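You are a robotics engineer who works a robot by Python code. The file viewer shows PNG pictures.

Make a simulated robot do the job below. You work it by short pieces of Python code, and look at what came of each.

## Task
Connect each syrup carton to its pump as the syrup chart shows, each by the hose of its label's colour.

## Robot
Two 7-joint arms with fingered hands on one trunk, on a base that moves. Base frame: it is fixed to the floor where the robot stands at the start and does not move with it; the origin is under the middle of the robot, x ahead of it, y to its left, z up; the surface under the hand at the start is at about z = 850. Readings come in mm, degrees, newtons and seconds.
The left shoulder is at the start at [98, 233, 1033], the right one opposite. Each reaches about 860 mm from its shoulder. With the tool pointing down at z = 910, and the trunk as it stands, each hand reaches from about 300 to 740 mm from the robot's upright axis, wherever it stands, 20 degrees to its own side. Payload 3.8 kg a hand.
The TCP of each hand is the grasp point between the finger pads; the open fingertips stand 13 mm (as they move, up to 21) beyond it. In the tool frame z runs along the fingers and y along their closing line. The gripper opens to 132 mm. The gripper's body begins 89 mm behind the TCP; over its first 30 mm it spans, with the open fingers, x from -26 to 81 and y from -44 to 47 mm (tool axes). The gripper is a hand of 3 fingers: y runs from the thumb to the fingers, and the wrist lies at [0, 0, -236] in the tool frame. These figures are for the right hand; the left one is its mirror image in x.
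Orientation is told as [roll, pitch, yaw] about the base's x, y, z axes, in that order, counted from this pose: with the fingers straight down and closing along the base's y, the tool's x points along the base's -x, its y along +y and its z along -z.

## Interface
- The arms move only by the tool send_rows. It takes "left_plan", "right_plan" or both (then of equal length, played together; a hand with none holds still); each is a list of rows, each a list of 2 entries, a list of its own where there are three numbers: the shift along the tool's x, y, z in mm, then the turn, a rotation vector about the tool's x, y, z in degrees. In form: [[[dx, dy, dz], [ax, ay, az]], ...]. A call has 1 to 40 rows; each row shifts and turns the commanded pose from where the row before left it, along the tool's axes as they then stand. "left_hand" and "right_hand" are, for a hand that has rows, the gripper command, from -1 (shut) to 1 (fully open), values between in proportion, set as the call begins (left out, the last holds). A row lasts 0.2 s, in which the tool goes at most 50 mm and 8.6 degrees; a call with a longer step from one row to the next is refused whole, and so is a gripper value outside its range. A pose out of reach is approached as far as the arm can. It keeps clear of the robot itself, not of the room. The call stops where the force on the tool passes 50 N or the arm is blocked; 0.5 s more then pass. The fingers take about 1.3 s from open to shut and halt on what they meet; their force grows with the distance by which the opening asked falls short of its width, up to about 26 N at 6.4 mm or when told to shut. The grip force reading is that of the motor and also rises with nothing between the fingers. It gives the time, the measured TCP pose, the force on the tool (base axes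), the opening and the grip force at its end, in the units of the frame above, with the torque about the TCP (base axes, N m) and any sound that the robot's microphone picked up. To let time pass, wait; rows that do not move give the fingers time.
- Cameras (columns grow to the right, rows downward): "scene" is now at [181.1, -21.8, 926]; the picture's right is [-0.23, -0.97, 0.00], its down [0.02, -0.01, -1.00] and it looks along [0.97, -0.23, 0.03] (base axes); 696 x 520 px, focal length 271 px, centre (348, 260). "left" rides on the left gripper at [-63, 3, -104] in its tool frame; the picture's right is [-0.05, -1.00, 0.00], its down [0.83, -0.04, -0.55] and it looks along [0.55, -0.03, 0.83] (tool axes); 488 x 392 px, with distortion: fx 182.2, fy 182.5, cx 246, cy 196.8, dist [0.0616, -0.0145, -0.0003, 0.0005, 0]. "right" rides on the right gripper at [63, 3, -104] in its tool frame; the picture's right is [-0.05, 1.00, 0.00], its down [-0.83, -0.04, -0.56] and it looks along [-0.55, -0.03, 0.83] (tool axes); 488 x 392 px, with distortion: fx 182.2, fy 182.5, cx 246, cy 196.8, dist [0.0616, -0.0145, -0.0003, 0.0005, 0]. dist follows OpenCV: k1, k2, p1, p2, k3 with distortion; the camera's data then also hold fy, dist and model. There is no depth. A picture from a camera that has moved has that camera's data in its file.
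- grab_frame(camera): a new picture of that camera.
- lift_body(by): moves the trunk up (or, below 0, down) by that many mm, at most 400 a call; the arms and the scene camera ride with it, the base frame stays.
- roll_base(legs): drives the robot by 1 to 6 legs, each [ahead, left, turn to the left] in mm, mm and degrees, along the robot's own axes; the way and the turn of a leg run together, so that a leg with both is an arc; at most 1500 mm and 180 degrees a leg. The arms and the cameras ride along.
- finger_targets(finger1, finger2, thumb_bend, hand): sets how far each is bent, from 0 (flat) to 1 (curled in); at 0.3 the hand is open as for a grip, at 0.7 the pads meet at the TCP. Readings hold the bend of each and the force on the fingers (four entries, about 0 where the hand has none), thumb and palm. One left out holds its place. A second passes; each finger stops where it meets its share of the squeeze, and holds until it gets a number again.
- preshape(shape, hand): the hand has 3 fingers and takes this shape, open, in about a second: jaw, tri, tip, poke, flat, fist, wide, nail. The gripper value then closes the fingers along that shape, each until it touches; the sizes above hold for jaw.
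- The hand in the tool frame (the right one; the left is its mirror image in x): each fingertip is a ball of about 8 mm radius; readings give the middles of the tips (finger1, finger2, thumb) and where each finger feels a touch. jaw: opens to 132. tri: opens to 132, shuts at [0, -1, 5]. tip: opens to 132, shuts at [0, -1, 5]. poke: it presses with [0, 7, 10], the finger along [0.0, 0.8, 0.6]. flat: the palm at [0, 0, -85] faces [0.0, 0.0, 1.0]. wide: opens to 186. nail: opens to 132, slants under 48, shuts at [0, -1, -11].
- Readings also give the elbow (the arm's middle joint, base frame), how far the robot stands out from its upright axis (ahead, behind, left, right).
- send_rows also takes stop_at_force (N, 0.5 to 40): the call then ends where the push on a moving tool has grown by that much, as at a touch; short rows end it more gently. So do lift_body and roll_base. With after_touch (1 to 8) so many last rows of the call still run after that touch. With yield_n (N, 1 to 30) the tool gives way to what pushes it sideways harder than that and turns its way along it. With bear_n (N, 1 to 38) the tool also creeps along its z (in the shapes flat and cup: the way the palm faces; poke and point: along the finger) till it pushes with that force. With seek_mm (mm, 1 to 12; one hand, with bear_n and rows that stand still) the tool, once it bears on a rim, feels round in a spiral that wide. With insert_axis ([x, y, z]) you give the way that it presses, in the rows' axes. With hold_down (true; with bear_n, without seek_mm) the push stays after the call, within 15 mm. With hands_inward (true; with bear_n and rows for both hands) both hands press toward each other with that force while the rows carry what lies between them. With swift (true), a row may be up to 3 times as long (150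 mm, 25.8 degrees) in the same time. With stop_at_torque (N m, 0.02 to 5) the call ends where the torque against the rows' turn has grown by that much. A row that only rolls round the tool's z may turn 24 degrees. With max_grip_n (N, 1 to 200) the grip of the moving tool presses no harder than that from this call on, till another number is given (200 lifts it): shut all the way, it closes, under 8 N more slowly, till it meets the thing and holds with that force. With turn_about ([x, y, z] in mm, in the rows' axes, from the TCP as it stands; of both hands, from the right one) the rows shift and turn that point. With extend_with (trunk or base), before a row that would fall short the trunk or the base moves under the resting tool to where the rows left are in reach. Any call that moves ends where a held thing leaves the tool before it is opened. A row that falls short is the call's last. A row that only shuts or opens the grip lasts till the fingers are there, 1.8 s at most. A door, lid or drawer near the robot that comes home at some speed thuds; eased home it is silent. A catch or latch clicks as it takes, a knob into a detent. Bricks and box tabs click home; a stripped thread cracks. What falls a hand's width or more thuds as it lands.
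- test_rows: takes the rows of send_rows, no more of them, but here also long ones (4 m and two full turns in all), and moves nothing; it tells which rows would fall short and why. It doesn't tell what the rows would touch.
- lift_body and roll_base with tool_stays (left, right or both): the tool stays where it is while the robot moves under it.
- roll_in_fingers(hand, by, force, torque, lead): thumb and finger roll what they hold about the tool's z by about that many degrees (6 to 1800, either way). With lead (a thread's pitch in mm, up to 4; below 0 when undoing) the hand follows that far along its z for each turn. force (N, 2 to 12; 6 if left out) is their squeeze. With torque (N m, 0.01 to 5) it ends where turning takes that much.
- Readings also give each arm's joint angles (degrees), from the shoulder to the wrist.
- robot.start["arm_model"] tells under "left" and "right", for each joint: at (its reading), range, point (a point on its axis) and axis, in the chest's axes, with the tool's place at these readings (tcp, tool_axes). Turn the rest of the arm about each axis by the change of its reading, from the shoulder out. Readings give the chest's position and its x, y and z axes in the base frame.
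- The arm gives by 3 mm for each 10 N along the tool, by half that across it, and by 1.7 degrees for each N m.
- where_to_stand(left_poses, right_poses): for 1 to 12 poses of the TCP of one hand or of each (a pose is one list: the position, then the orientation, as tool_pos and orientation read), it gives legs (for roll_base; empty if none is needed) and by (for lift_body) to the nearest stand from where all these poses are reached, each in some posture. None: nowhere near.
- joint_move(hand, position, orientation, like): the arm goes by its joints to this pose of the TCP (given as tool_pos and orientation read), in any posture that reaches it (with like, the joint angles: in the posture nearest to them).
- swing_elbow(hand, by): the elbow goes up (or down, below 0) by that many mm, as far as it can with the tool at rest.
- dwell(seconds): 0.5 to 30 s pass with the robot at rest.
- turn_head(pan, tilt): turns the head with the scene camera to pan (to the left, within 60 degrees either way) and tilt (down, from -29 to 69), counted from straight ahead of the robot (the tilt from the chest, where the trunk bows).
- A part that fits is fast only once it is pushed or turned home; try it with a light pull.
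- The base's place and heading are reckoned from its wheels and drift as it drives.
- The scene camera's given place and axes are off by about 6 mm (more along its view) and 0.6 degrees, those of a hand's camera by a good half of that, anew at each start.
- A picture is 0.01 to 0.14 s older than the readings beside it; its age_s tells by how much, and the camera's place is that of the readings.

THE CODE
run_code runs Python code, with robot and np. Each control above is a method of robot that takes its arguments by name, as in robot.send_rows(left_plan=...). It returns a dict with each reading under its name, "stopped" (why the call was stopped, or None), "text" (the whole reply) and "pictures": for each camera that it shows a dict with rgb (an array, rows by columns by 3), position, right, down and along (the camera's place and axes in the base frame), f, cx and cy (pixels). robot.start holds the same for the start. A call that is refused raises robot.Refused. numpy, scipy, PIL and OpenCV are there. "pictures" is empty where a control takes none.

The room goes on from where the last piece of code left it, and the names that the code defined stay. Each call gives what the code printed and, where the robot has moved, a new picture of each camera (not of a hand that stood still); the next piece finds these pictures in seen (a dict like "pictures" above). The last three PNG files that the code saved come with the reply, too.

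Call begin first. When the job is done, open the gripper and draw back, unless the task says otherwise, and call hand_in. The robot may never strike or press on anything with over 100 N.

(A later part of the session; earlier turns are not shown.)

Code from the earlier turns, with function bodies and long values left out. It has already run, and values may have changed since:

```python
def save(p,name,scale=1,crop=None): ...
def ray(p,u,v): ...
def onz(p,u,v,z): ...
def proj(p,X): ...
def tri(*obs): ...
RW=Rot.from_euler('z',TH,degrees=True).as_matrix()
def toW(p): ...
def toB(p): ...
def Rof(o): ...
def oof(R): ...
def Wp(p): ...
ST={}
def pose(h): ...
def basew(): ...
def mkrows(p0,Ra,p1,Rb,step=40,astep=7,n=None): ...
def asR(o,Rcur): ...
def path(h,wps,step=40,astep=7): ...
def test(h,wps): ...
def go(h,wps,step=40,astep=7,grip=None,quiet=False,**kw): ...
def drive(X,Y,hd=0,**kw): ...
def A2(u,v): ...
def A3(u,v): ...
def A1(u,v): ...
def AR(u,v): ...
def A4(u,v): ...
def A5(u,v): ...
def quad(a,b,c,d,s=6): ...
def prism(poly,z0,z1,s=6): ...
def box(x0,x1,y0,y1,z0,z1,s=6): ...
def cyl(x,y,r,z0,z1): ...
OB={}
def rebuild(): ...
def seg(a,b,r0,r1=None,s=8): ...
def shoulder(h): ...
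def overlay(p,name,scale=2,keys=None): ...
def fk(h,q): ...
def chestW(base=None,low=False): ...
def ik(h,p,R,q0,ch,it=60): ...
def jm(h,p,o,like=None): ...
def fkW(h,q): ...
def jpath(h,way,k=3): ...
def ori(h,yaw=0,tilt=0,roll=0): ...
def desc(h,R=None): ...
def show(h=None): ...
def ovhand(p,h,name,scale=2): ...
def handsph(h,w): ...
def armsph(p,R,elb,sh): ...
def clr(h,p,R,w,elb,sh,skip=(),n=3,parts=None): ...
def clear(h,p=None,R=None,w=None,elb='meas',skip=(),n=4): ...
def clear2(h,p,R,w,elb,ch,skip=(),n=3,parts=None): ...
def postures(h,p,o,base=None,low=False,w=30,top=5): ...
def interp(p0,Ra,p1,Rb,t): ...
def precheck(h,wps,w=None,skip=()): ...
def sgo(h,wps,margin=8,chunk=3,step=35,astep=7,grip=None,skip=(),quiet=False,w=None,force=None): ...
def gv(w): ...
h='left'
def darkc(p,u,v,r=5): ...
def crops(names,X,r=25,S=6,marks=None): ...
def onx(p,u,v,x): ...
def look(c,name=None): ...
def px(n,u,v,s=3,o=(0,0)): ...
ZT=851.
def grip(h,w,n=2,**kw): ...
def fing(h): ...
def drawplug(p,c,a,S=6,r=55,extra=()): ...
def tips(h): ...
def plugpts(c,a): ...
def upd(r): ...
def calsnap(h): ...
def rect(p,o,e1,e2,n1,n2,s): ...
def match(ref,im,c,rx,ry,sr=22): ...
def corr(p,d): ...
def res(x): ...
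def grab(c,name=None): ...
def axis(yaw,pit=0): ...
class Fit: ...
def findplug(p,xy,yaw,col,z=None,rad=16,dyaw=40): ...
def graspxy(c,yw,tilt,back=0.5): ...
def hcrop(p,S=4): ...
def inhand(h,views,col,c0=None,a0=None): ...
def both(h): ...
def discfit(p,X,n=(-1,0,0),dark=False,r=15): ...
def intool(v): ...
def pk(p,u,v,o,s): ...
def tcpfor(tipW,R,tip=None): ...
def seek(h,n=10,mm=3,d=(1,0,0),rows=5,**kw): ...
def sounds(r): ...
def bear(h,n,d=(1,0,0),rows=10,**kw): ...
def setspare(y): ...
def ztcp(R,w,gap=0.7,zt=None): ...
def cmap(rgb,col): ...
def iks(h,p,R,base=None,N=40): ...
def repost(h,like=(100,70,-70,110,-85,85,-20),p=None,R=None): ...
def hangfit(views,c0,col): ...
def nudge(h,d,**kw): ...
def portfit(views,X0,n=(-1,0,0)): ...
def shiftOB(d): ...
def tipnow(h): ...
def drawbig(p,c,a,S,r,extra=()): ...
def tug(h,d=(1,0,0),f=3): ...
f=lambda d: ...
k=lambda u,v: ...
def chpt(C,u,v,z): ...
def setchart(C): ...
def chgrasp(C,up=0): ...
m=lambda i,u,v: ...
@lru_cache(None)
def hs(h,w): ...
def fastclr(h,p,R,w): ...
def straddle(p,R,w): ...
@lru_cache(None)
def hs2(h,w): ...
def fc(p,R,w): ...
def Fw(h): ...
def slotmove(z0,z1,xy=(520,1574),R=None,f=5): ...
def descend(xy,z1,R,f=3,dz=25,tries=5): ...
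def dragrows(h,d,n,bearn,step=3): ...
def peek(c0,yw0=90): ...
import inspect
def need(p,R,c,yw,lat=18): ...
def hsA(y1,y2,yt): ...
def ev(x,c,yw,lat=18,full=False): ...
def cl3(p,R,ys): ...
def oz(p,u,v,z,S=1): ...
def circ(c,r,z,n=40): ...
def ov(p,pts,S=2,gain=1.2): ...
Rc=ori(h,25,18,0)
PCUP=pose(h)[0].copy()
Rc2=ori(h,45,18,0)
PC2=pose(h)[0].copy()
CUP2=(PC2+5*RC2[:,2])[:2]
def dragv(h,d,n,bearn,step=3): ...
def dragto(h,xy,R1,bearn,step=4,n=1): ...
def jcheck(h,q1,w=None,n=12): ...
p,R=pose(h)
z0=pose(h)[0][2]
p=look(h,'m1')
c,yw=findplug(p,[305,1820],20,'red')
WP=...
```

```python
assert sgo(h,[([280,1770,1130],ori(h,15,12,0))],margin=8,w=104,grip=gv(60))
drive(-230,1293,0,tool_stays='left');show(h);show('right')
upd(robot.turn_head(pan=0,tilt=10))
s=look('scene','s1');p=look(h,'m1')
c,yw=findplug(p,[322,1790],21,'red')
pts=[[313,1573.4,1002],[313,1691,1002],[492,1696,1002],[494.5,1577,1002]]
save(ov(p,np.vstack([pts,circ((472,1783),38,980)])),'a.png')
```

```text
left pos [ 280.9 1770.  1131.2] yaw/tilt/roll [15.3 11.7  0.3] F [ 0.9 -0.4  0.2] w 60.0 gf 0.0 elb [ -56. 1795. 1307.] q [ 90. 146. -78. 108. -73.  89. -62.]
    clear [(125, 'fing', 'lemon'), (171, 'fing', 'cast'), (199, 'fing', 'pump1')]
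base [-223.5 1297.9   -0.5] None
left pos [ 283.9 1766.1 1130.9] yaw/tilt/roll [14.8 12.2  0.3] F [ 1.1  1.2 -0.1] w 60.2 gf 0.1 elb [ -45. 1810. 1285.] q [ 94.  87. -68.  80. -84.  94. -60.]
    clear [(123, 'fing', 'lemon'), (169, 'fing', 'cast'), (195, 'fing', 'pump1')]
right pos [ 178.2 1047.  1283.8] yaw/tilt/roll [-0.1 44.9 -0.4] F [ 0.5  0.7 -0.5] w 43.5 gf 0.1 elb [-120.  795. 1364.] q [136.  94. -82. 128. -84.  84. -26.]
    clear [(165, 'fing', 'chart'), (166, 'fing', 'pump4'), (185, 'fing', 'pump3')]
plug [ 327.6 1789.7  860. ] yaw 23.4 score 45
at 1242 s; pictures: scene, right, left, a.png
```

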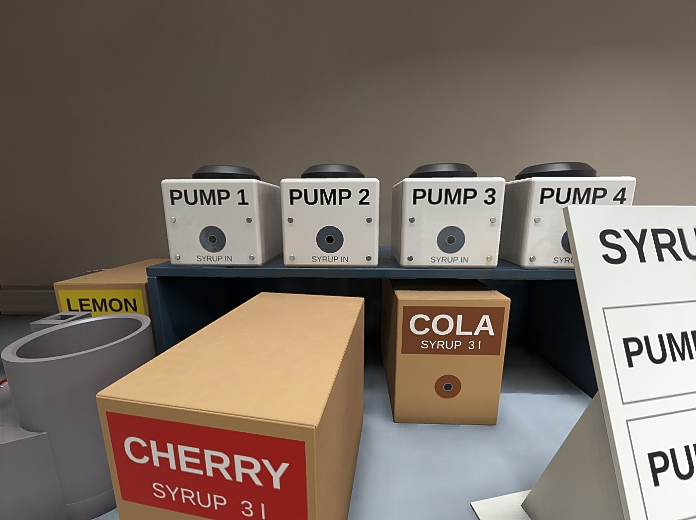

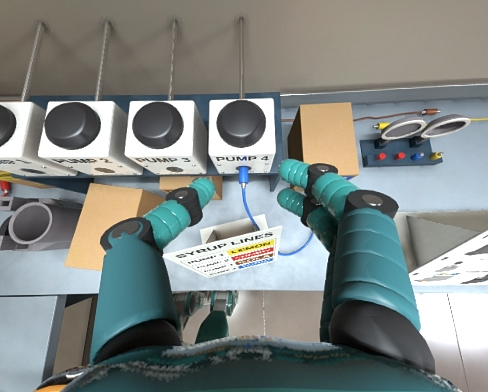

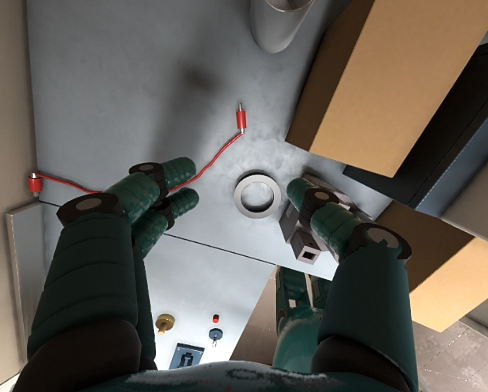

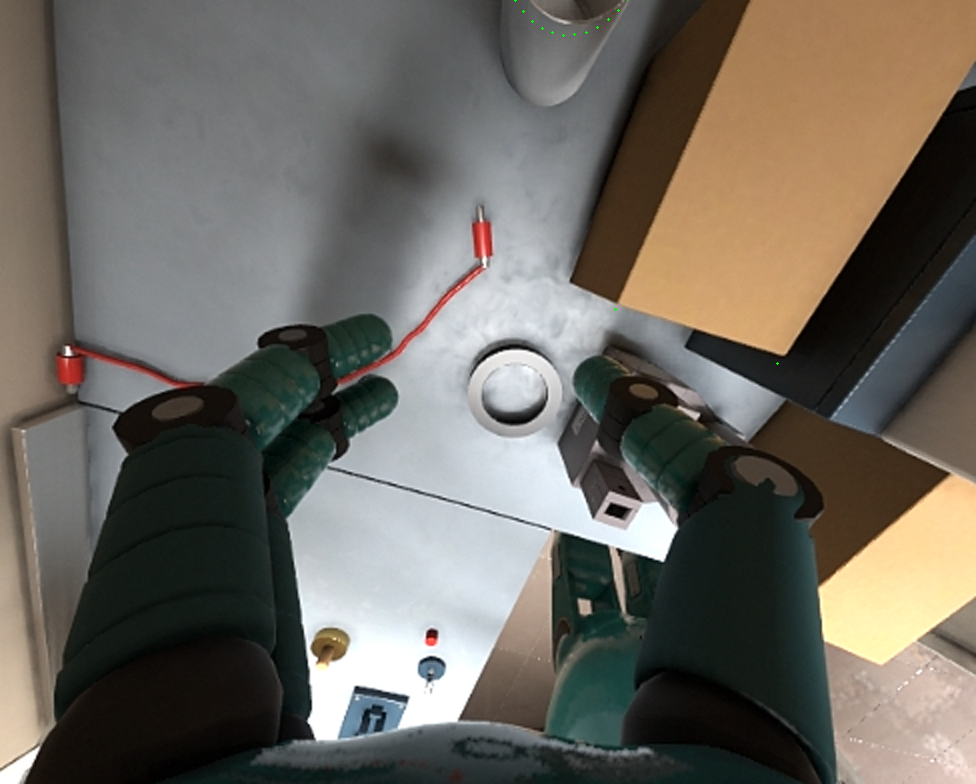

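```python
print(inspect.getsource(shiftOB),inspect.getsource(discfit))
print(OB['pump2'].min(0),OB['pump2'].max(0),OB['cherry'].min(0),OB['cherry'].max(0),OB['chart'].min(0),OB['chart'].max(0))
assert sgo(h,[([200,1600,1130],ori(h,-5,25,0)),([200,1385,1075],ori(h,-25,45,0))],margin=8,w=60)
v1=look(h,'m1')
assert sgo(h,[([215,1325,1065],ori(h,0,40,0))],margin=8,w=60)
v2=look(h,'m2');s=look('scene','s1')
PT,im=portfit([v1,v2,s],[286,1327,1065.5]);save(im,'a.png')
print(portfit([v1,v2],PT)[0])
```

```text
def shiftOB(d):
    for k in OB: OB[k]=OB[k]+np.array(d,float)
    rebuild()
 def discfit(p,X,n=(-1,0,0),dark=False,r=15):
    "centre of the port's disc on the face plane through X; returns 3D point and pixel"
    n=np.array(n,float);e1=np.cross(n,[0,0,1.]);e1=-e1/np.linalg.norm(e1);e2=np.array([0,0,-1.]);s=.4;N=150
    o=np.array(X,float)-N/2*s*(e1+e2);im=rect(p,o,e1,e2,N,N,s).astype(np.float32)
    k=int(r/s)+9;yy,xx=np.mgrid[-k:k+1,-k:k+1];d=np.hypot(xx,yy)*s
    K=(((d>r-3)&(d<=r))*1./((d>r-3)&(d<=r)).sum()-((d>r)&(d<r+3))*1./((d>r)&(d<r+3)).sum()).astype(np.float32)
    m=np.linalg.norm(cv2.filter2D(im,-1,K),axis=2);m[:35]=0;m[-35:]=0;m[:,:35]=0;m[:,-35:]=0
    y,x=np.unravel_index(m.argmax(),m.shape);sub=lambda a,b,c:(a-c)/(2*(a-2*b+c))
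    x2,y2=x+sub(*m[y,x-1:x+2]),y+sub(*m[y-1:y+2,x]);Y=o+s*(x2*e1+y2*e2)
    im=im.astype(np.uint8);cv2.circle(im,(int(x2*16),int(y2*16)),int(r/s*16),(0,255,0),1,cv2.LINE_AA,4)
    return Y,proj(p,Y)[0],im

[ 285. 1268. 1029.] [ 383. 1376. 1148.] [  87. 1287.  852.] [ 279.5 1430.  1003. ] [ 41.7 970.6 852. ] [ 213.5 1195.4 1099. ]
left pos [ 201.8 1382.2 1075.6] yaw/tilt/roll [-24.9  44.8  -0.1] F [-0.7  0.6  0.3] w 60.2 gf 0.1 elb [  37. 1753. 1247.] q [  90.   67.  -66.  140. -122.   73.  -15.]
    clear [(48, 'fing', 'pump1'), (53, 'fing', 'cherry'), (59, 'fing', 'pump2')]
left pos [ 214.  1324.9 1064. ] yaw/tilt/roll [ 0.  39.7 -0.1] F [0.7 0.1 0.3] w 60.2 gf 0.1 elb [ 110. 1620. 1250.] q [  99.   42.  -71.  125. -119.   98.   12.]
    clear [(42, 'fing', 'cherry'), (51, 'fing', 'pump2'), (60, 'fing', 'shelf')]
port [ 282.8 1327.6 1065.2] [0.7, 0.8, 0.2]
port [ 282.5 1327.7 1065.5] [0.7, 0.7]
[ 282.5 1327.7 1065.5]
at 1251 s; pictures: scene, left, a.png
```

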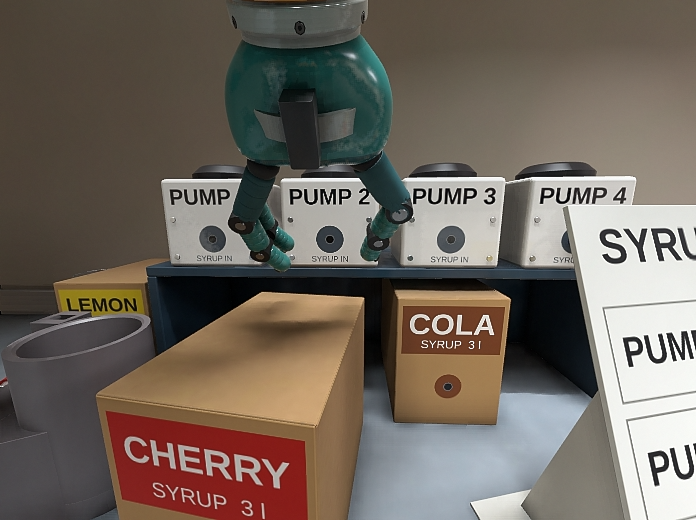

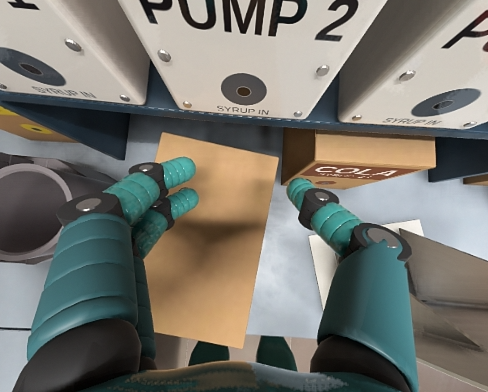

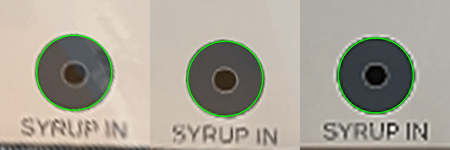

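```python
a=oz(v2,162,110,1046);b=oz(v2,307,121,1046)
A_=tri((v2,162,110),(s,290.5,258));B_=tri((v2,307,121),(s,370.5,258));print(A_,B_)
print([oz(v2,u,v,1002) for u,v in((163,132),(279,157),(243,347))],[oz(s,u,v,1002) for u,v in((96,394),(316,427),(365,298),(261,292))])
for k_ in OB:
    if k_[:4] in('pump','pipe') or k_ in('cola','chart','tonic','spare','rack','stand'): OB[k_]=OB[k_]+[-2.5,5.6,0]
    elif k_ in('lemon','cast','ring','glass','wall','lip'): OB[k_]=OB[k_]+[5,-1,0]
rebuild()
assert sgo(h,[([180,1400,1100],ori(h,-10,25,0)),([200,1600,1110],ori(h,0,15,0)),([315,1785,1030],ori(h,23,5,0)),([325,1789,915],ori(h,23,3,0))],margin=8,w=36,grip=gv(36))
p=look(h,'m1');c,yw=findplug(p,[327.6,1789.7],23,'red',rad=4,dyaw=10);save(drawplug(p,c,axis(yw),6,45),'a.png')
```

```text
(array([ 273.9, 1378.9, 1047.7]), [9.0, 9.0]) (array([ 273.6, 1279. , 1045.9]), [2.5, 2.5])
[array([ 277.7, 1406.9, 1002. ]), array([ 259.1, 1288.5, 1002. ]), array([  81.8, 1317.3, 1002. ])] [array([ 104.2, 1437.7, 1002. ]), array([  83.3, 1318.6, 1002. ]), array([ 263.8, 1287.4, 1002. ]), array([ 284.7, 1409.3, 1002. ])]
left pos [ 322.3 1789.9  914.9] yaw/tilt/roll [23.2  2.7  0. ] F [-0.3  0.  -0.2] w 36.5 gf 0.0 elb [  13. 1782. 1182.] q [ 72.  69. -65.  58. -90.  82. -62.]
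    clear [(40, 'fing', 'lemon'), (55, 'body', 'lemon'), (67, 'cam', 'glass')]
plug [ 325.1 1786.6  860. ] yaw 20.8 score 252
at 1260 s; pictures: scene, left, a.png
```

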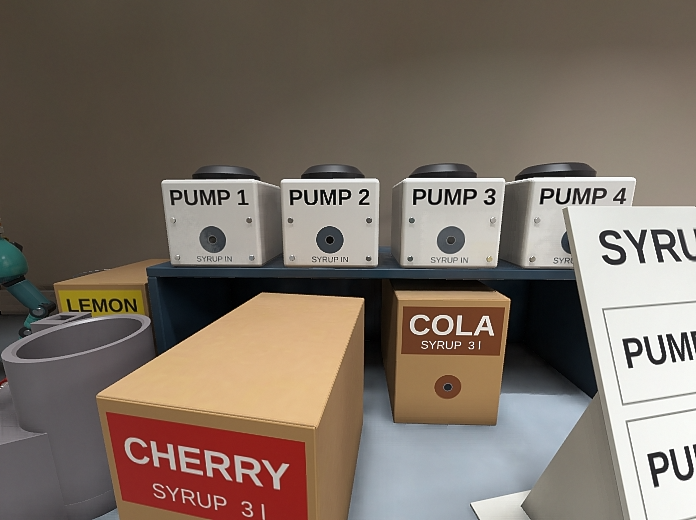

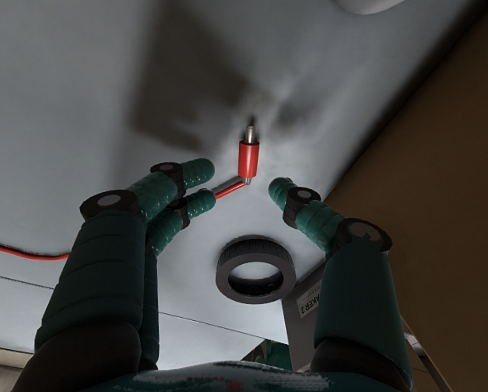

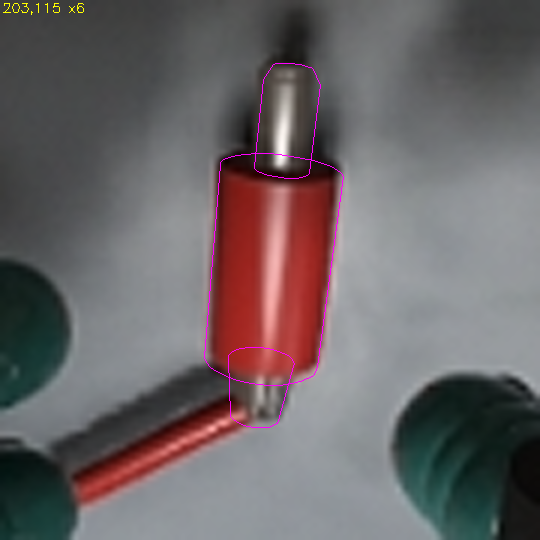

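```python
def dlt(h):
    T=np.array(ST[h+'_fingertips']);t=ST.get(h+'_touch')
    print('  w',ST[h+'_grip_width'],'ff',[ST[h+'_finger forces'][i] for i in(0,1,4)],'touch-tip',[None if (t is None or t[i] is None) else np.round(np.array(t[i])-T[i],1).tolist() for i in range(3)])
def pick(h,c,yw,tilt=3,back=1.2,zt=None,rev=False):
    zt=ZT if zt is None else zt
    R=ori(h,yw,tilt,1.2 if h=='left' else -1.2) if not rev else ori(h,yw+180,-tilt,1.2 if h=='left' else -1.2)
    xy=c[:2]-axis(yw)[:2]*back-(5*R[:,2])[:2]
    go(h,[([*xy,zt+34],R)],step=8,quiet=True);go(h,[([*xy,zt+20],R)],step=4,quiet=True)
    r=go(h,[([*xy,zt+10],R)],step=1.2,stop_at_force=2.2,quiet=True);print(bool(r['stopped']),pose(h)[0],Fw(h),tips(h)[:,2]);dlt(h)
    return R,xy
Rg,xy=pick(h,c,yw)
p=look(h,'m1');c1,yw1=findplug(p,c[:2],yw,'red',rad=0,dyaw=4);save(drawplug(p,c1,axis(yw1),6,45,list(tips(h))),'a.png');print(pose(h)[1].T@(c1-pose(h)[0]))
```

```text
True [ 324.1 1784.5  864.7] [ 0.4 -0.   0.3] [860.7 859.2 860.5]
  w 36.6 ff [0.0, 0.0, 0.4] touch-tip [None, None, [6.2, -2.7, 9.7]]
plug [ 326.2 1787.8  860. ] yaw 22.8 score 562
[-3.5  1.5  6.3]
at 1265 s; pictures: scene, left, a.png
```

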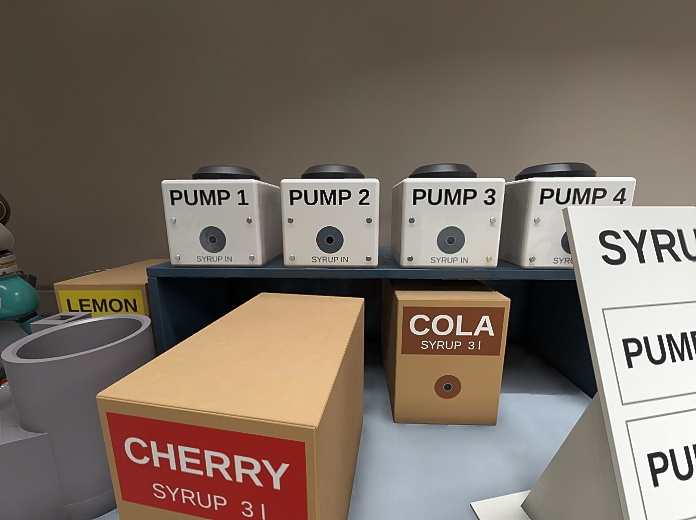

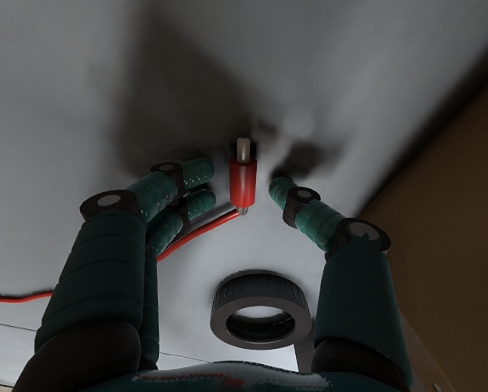

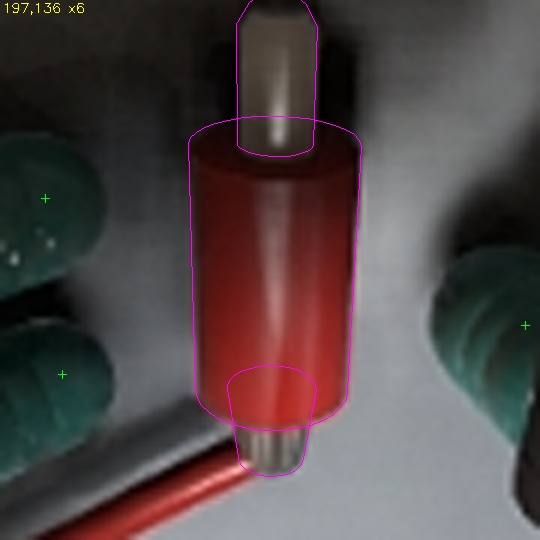

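```python
p0,R=pose(h);print(p0)
nudge(h,R@np.array([-2,1.2,0]))
upd(robot.send_rows(left_plan=[[[0,0,0],[0,0,0]]]*6,bear_n=1.2));print(pose(h)[0],Fw(h));dlt(h)
grip(h,0,n=10,max_grip_n=5);print(pose(h)[0],Fw(h));dlt(h)
p0,R=pose(h);r=go(h,[(p0+[0,0,12],R)],step=3,quiet=True);print(r['stopped']);dlt(h)
upd(robot.dwell(seconds=1));dlt(h)
p=look(h,'m1');cT,aT=inhand(h,[(p,*pose(h))],'red',c0=np.array([-1.5,0,5.]));print(cT,aT)
save(drawplug(p,pose(h)[0]+pose(h)[1]@cT,pose(h)[1]@aT,6,45,list(tips(h))),'a.png')
```

```text
[ 323.2 1784.9  866.1]
[ 323.7 1787.4  864.8] [0.5 0.8 2.5]
  w 35.9 ff [0.0, 0.0, 1.9] touch-tip [None, None, [5.2, -3.1, 10.8]]
[ 323.7 1787.3  864.8] [-0.1 -0.4  0.9]
  w 13.9 ff [2.6, 2.2, 5.9] touch-tip [[2.0, -7.3, -0.1], [-0.1, -5.9, 0.2], [0.5, 4.8, 3.3]]
None
  w 13.8 ff [2.6, 2.0, 4.5] touch-tip [[1.4, -6.0, 0.1], [-0.5, -7.6, -0.3], [-0.2, 6.6, 1.3]]
  w 13.8 ff [2.6, 1.9, 4.6] touch-tip [[0.6, -6.5, 0.8], [-0.4, -6.9, -0.3], [-0.4, 7.0, 0.9]]
[ 4.   0.5 12.7] [-1.  -0.   0.3]
at 1273 s; pictures: scene, left, a.png
```

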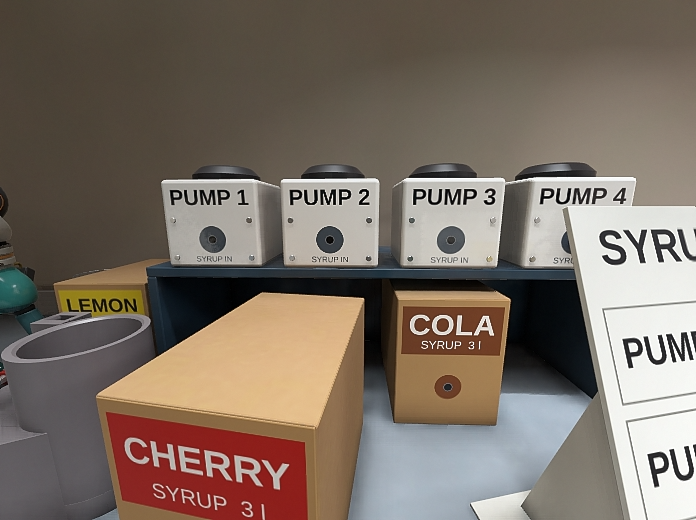

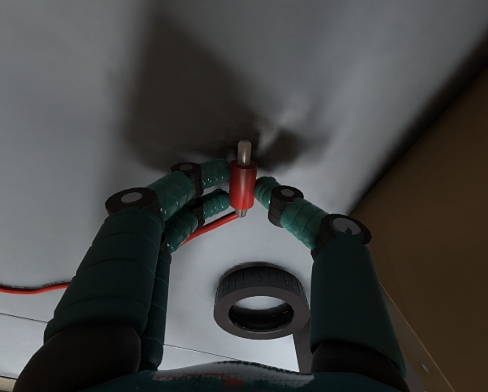

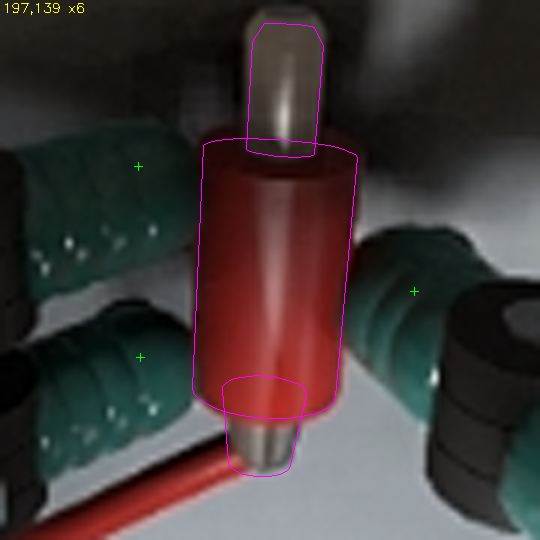

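```python
W=[([300,1810,960],ori(h,18,4,0)),([210,1830,1040],ori(h,10,6,0)),([105,1780,1090],ori(h,0,6,0)),([85,1650,1095],ori(h,-10,6,0)),([90,1510,1095],ori(h,-15,6,0))]
print(precheck(h,W,14))
for wp in W:
    assert sgo(h,[wp],margin=8,w=14,step=25,astep=5,chunk=4,quiet=True);dlt(h)
show(h)
```

```text
([((45, 'fing', 'lemon'), [72.0, 77.0, -63.0, 66.0, -88.0, 84.0, -66.0]), ((73, 'fing', 'lemon'), [69.0, 98.0, -58.0, 88.0, -80.0, 86.0, -71.0]), ((164, 'fing', 'lemon'), [70.0, 118.0, -56.0, 113.0, -68.0, 84.0, -74.0]), ((111, 'fing', 'cast'), [75.0, 109.0, -48.0, 130.0, -67.0, 88.0, -56.0]), ((99, 'fing', 'cast'), [87.0, 79.0, -48.0, 134.0, -70.0, 97.0, -27.0])], 0)
  w 13.9 ff [2.5, 2.5, 5.0] touch-tip [[0.3, -6.3, 0.3], [-1.5, -6.9, -1.1], [0.7, 7.1, 0.7]]
  w 14.0 ff [2.5, 2.5, 5.0] touch-tip [[0.4, -6.5, 0.5], [-1.5, -6.9, -1.7], [0.3, 6.7, 0.5]]
  w 12.8 ff [2.5, 1.9, 4.6] touch-tip [[0.4, -6.2, 0.3], [-0.7, -7.3, 0.8], [-0.7, 6.0, 1.0]]
  w 12.3 ff [2.2, 2.1, 4.4] touch-tip [[1.5, -6.6, 0.5], [-0.7, -7.3, -2.1], [0.6, 6.7, -0.5]]
  w 12.2 ff [2.3, 2.1, 4.4] touch-tip [[0.7, -7.4, 0.6], [-1.1, -7.8, -0.9], [0.5, 7.0, -0.5]]
left pos [  87.  1509.5 1095.7] yaw/tilt/roll [-14.8   6.    0. ] F [ 0.3  0.9 -0.3] w 12.2 gf 4.8 elb [ -19. 1796. 1267.] q [ 88.  80. -49. 134. -70.  97. -27.]
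    clear [(102, 'fing', 'cast'), (104, 'fing', 'cherry'), (150, 'cam', 'pump1')]
at 1283 s; pictures: scene, left
```

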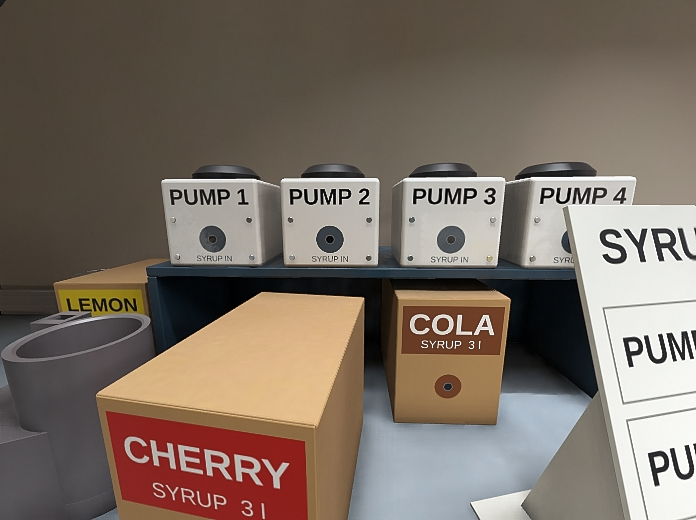

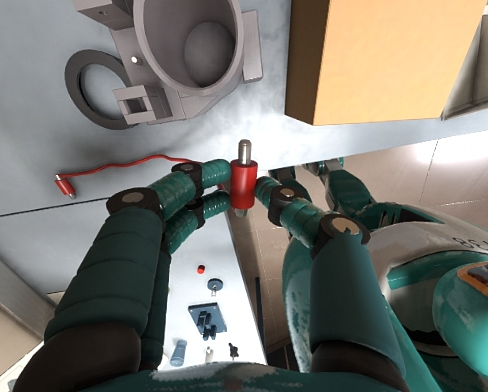

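```python
TIP=np.array([-30,0.5,5.6]);Ri=ori(h,0,3,0)
PT=np.array([282.7,1327.6,1065.3])
W=[([115,1400,1090],ori(h,-12,5,0)),([160,1335,1078],ori(h,-4,4,0)),(tcpfor(PT-[14,0,0],Ri),Ri)]
for wp in W:
    assert sgo(h,[wp],margin=6,w=14,step=22,astep=5,chunk=4,quiet=True);dlt(h)
V=both(h);show(h)
cT,aT=inhand(h,V,'red',c0=np.array([-1.,0.5,4.5]));print(cT,aT,cT+29*aT)
p0,R=pose(h)
save(np.hstack([drawplug(v[0],p0+R@cT,R@aT,S_,r_,[PT]) for v,S_,r_ in zip(V,(10,6),(27,45))]),'a.png')
```

```text
w 12.2 ff [2.4, 2.0, 4.4] touch-tip [[0.8, -6.1, 0.2], [-0.6, -7.7, -1.4], [0.0, 7.0, -0.1]]
  w 13.0 ff [3.1, 1.9, 5.1] touch-tip [[0.4, -4.8, 0.4], [0.0, -7.0, -1.9], [1.5, 6.8, 0.6]]
  w 14.1 ff [3.3, 2.0, 5.1] touch-tip [[0.9, -6.3, 1.3], [0.7, -5.8, -1.6], [0.4, 6.2, 0.7]]
left pos [ 237.  1327.6 1068.2] yaw/tilt/roll [ 0.2  3.1 -0.3] F [-0.8 -0.6 -0.3] w 14.1 gf 5.0 elb [ 112. 1601. 1247.] q [100.  38. -65.  90. -85.  99. -16.]
    clear [(25, 'cam', 'pump2'), (25, 'fing', 'pump2'), (40, 'fing', 'pump1')]
[1.2 2.  7.6] [-1.   0.   0.2] [-27.2   2.1  13.4]
at 1288 s; pictures: scene, left, a.png
```

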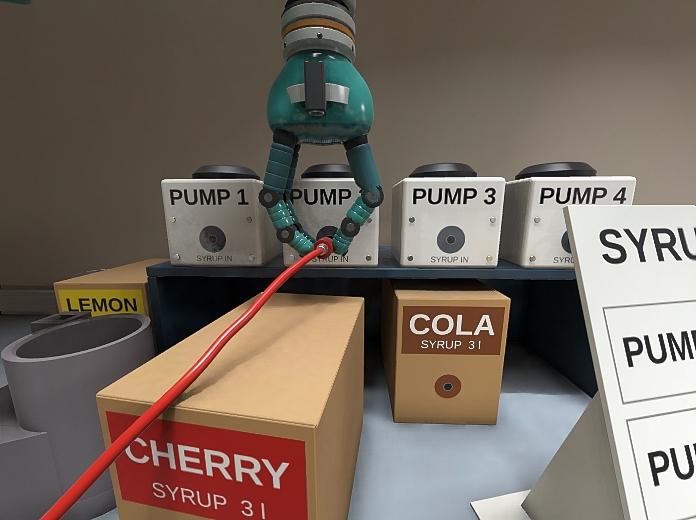

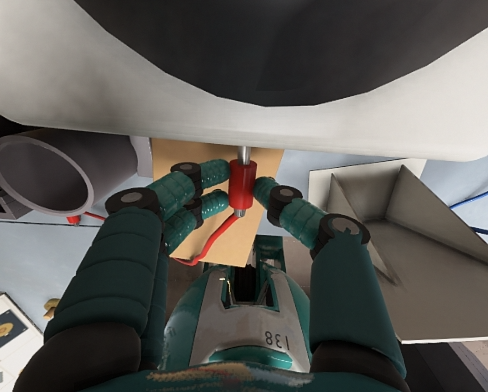

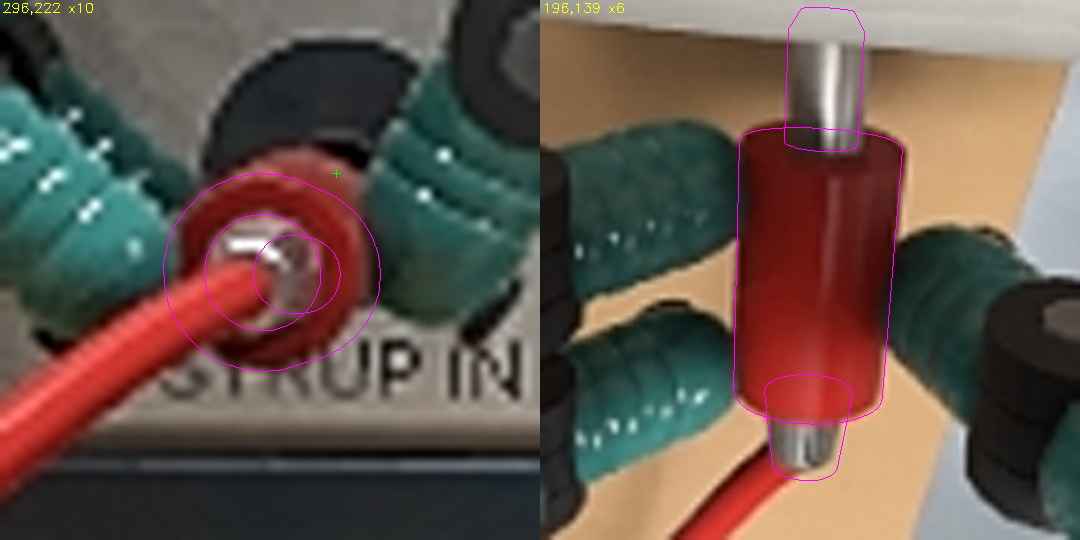

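```python
s_,l_=V[0][0],V[1][0]
Xf,e1=tri(pk(s_,298,229,(296,222),10),pk(l_,282,150,(196,139),6));Xr,e2=tri(pk(s_,272,275,(296,222),10),pk(l_,270,398,(196,139),6))
print(Xf,e1,Xr,e2,np.linalg.norm(Xf-Xr));a_=(Xf-Xr)/np.linalg.norm(Xf-Xr);print(a_,Xf+14*a_,R.T@(Xf-p0),R.T@(Xr-p0),tips(h),s_['position'])
save(np.hstack([drawplug(v[0],(Xf+Xr)/2,a_,S_,r_,[PT]) for v,S_,r_ in zip(V,(10,6),(27,45))]),'a.png')
```

```text
[ 252.  1329.3 1062.9] [0.2, 0.2] [ 220.4 1328.9 1062.7] [0.4, 0.4] 31.551602777318646
[1. 0. 0.] [ 266.  1329.5 1062.9] [-14.7   1.7   6.1] [16.8  1.4  4.6] [[ 248.9 1342.  1063.6]
 [ 225.8 1343.8 1062.3]
 [ 237.3 1313.  1064.3]] [ -22.3 1303.1 1097.9]
at 1288 s; pictures: a.png
```

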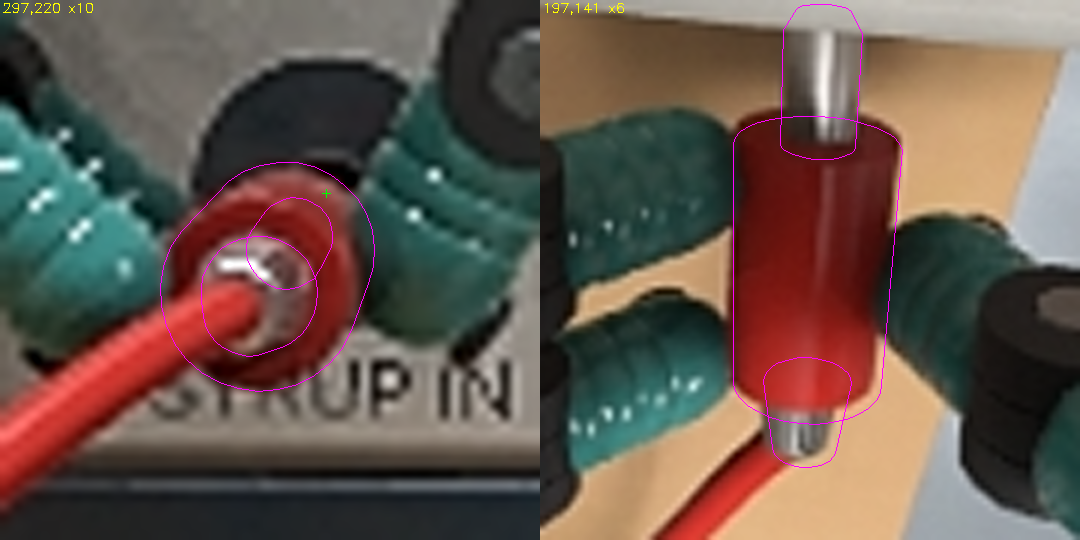

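```python
TIP=R.T@(Xf+14*a_-p0);print(TIP)
go(h,[(tcpfor(PT-[4,0,0],Ri),Ri)],step=4,quiet=True);upd(robot.dwell(seconds=0.5));e=PT-[4,0,0]-tipnow(h);print('err',e)
if np.abs(e[1:]).max()>0.7: nudge(h,[0,e[1],e[2]]);print(PT-tipnow(h))
p0,R=pose(h)
r=upd(robot.send_rows(left_plan=[[(R.T@[1.5,0,0]).tolist(),[0,0,0]]]*9,stop_at_force=3));print(bool(r['stopped']),tipnow(h)-PT,Fw(h));dlt(h)
V=both(h);p0,R=pose(h)
save(np.hstack([drawplug(v[0],tipnow(h)-[29,0,0],[1,0,0],S_,r_,[PT]) for v,S_,r_ in zip(V,(10,6),(27,45))]),'a.png')
```

```text
[-28.7   1.8   6.8]
err [-0.3  0.4 -0. ]
True [2.3 0.2 0.5] [ 0.4 -0.3 -0.7]
  w 14.1 ff [3.2, 1.9, 4.7] touch-tip [[0.8, -5.6, 0.0], [1.0, -6.7, -1.4], [0.5, 7.6, 1.4]]
at 1292 s; pictures: scene, left, a.png
```

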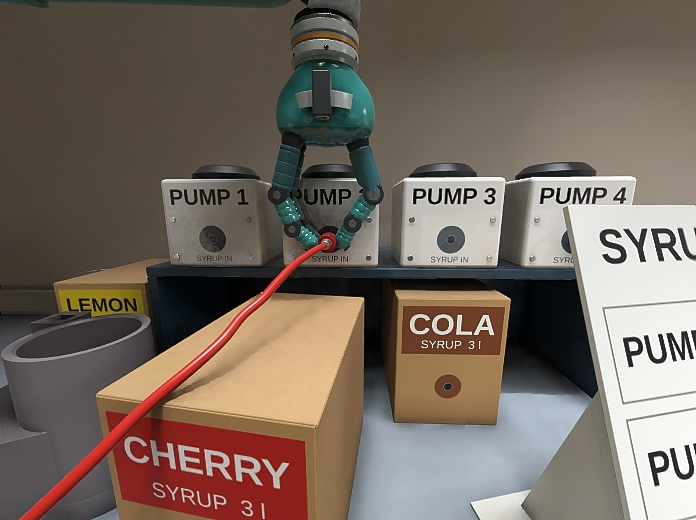

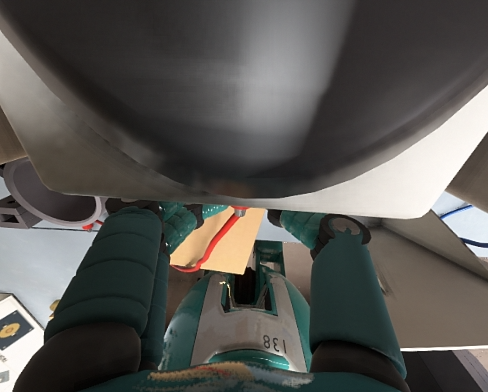

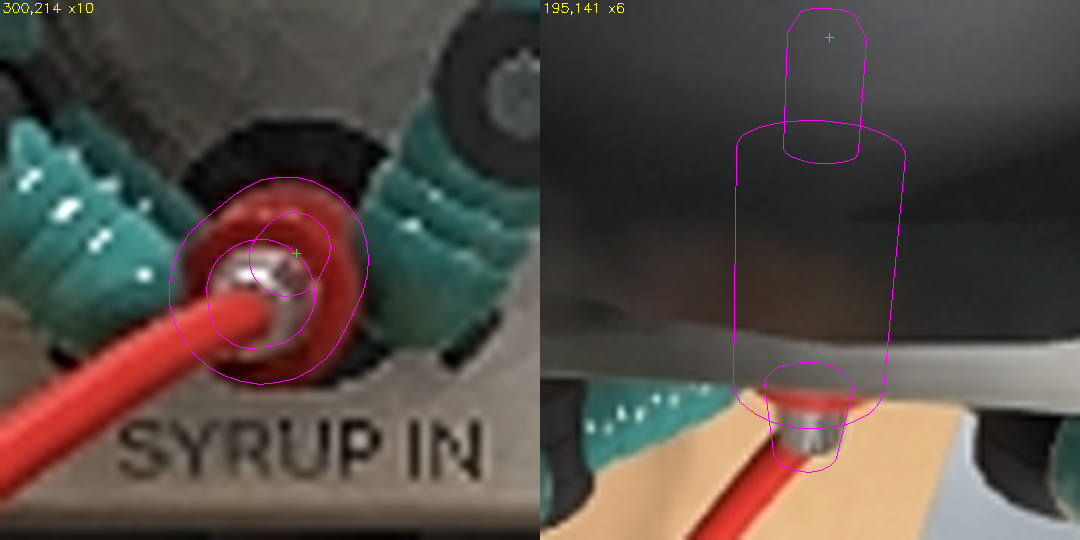

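```python
r=seek(h,8,3,max_grip_n=9,left_hand=-1);print(r['stopped'],tipnow(h)-PT,Fw(h));dlt(h);print(ST['left_touch'])
s=look('scene','s1');save(drawplug(s,tipnow(h)-[29,0,0],[1,0,0],10,27,[PT]),'a.png')
```

```text
["left joints allow a turn about the tool's z of: [140.0, -200.0]", 'the left tool went since the first touch: [1.9, -6.2, 0.9]', 'trunk travel left (down, up): [-480.0, 2.0]', 'stopped in row 5 (left hand): it sank and bears again, or is held from two sides; the commanded pose is now the measured one']
stopped in row 5 (left hand): it sank and bears again, or is held from two sides; the commanded pose is now the measured one [10.9  0.6 -0.3] [-4.7  0.4 -1. ]
  w 13.7 ff [4.4, 4.3, 7.9] touch-tip [[0.1, -5.6, 0.2], [1.1, -5.7, -0.5], [-0.6, 7.8, 1.1]]
[[-11.9, 8.9, 4.7], [12.8, 9.1, 4.1], [-0.7, -8.1, 4.7]]
at 1304 s; pictures: scene, left, a.png
```

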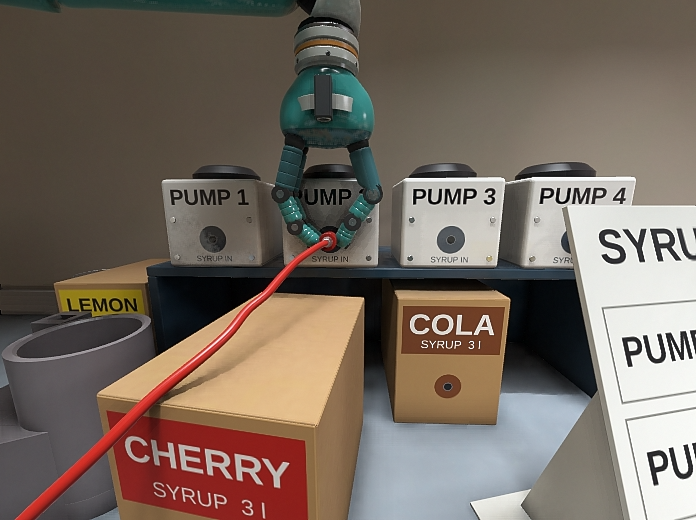

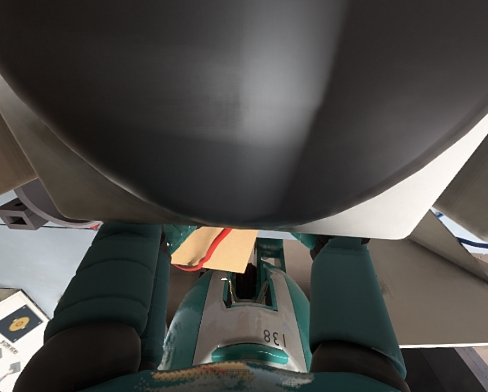

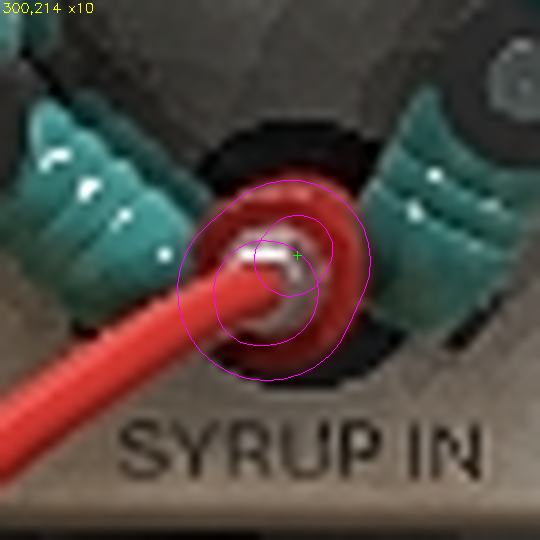

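```python
nudge(h,[-1.2,0,0]);print(Fw(h),tipnow(h)-PT)
cW=tipnow(h)-[29,0,0];print(cW)
grip(h,32,n=5);s=look('scene','s1');i1=drawplug(s,cW,[1,0,0],10,27,[PT])
R2=ori(h,0,12,0);p2=np.array([cW[0]-9,PT[1]-0.3,PT[2]])-np.array([0,0,1])*(4.6*R2[2,2])-[4.6*R2[0,2],0,0]
print(p2,clear(h,p2+[5,0,0],R2,w=16))
go(h,[(p2,R2)],step=3,astep=2,quiet=True);upd(robot.dwell(seconds=0.5));e=p2-pose(h)[0];print(e)
if np.abs(e).max()>0.8: nudge(h,e)
s=look('scene','s1');save(np.hstack([i1,drawplug(s,cW,[1,0,0],10,27,list(tips(h)))]),'a.png');print(tips(h))
```

```text
[-2.1  0.3  0.6] [ 9.6  0.8 -0.4]
[ 263.3 1328.4 1064.9]
[ 253.3 1327.3 1069.8] [(4, 'fing', 'pump2'), (31, 'fing', 'pump1'), (31, 'fing', 'shelf'), (34, 'cam', 'pump2')]
[-0.5  1.2  0.4]
[[ 267.5 1351.1 1067.8]
 [ 243.4 1351.  1063.3]
 [ 255.4 1302.  1067.9]]
at 1310 s; pictures: scene, left, a.png
```

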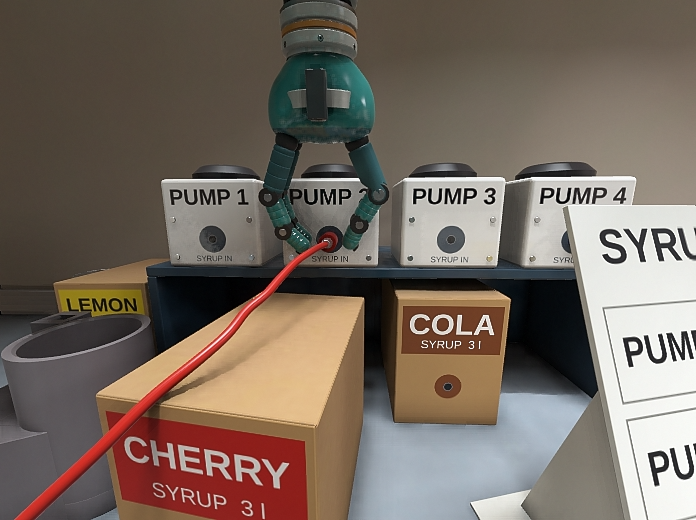

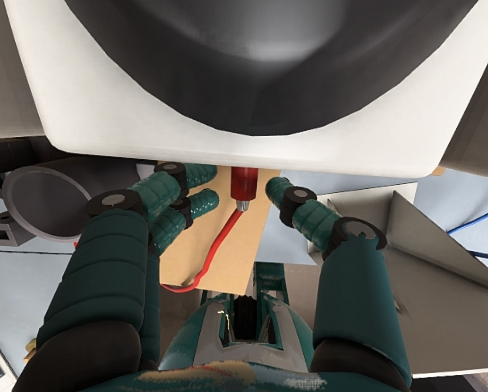

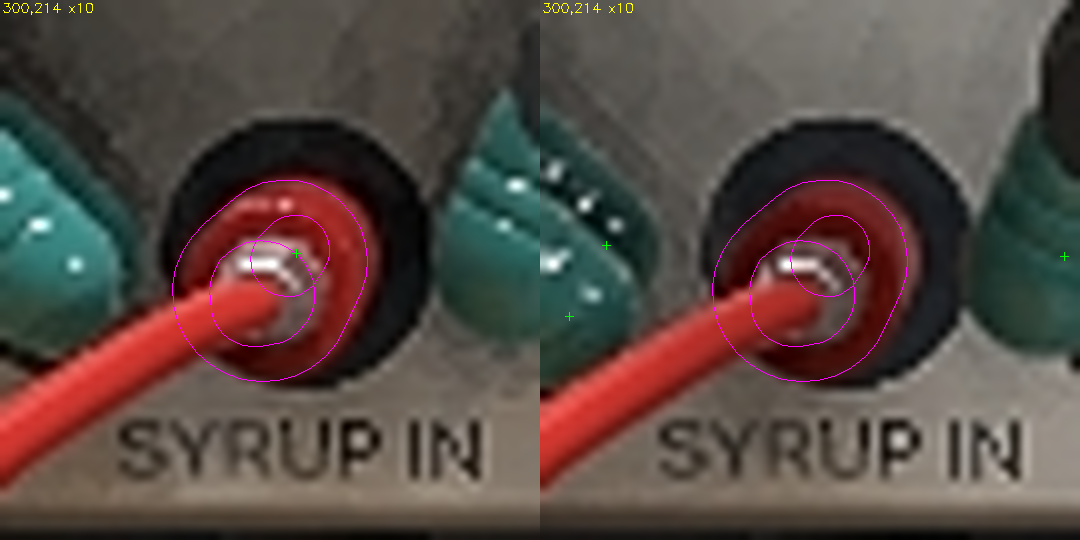

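```python
nudge(h,[-2,0,-0.5])
grip(h,0,n=6,max_grip_n=18);dlt(h);p0=pose(h)[0];print(p0,Fw(h))
r=bear(h,19,rows=12);print(pose(h)[0]-p0,Fw(h),r['stopped']);dlt(h)
```

```text
w 11.0 ff [8.0, 7.1, 17.1] touch-tip [[1.9, -6.0, 0.6], [-1.1, -5.2, -1.2], [-0.6, 5.1, -0.3]]
[ 249.9 1326.9 1071.9] [-0.7  0.1 -0.1]
['heard: snap']
[ 7.9  0.4 -1.6] [-19.4   1.4   0.5] None
  w 11.3 ff [9.7, 8.9, 17.8] touch-tip [[1.3, -4.4, 0.0], [-0.9, -5.8, -0.1], [-0.5, 5.1, -0.8]]
at 1315 s; pictures: scene, left
```

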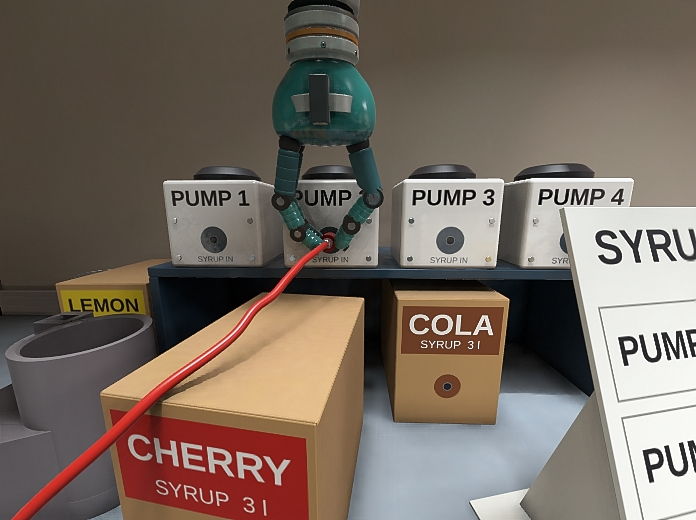

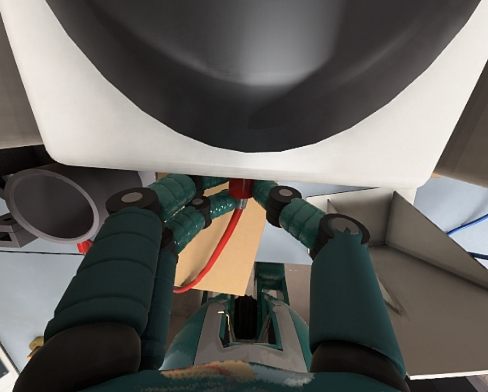

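```python
tug(h,f=3)
grip(h,44,n=6)
p0,R=pose(h)
assert sgo(h,[(p0+[-8,0,40],R),([190,1340,1130],ori(h,-10,25,0))],margin=3,w=44,step=15)
p=look(h,'m1');i1=drawplug(p,PT-[15,0,0],[1,0,0],6,40)
assert sgo(h,[([110,1520,1100],ori(h,-15,12,0)),([80,1640,1050],ori(h,-10,5,0))],margin=8,w=44)
p=look(h,'m2');save(i1,'a.png');save(ov(p,[[80,1640,851]]),'b.png')
```

```text
tug (N, mm): [(-12.5, -0.4), (-8.5, -0.5), (-4.9, -2.7), (-3.5, -2.8), (-1.0, -3.0), (1.2, -3.1), (4.4, -1.8)]
left pos [ 191.4 1337.2 1128.7] yaw/tilt/roll [-9.6 24.7  0.1] F [-0.3  0.2  0.7] w 43.9 gf 0.1 elb [  91. 1646. 1288.] q [104.  48. -60. 118. -94.  96.  -8.]
    clear [(65, 'fing', 'pump2'), (75, 'fing', 'pump1'), (104, 'fing', 'pump3')]
left pos [  79.6 1641.6 1051.1] yaw/tilt/roll [-9.7  4.9 -0.1] F [0.2 0.2 0.8] w 43.9 gf 0.0 elb [-163. 1842. 1296.] q [ 70. 108. -51. 134. -72.  83. -52.]
    clear [(81, 'fing', 'cast'), (166, 'body', 'cast'), (170, 'cam', 'cast')]
at 1331 s; pictures: scene, left, a.png, b.png
```

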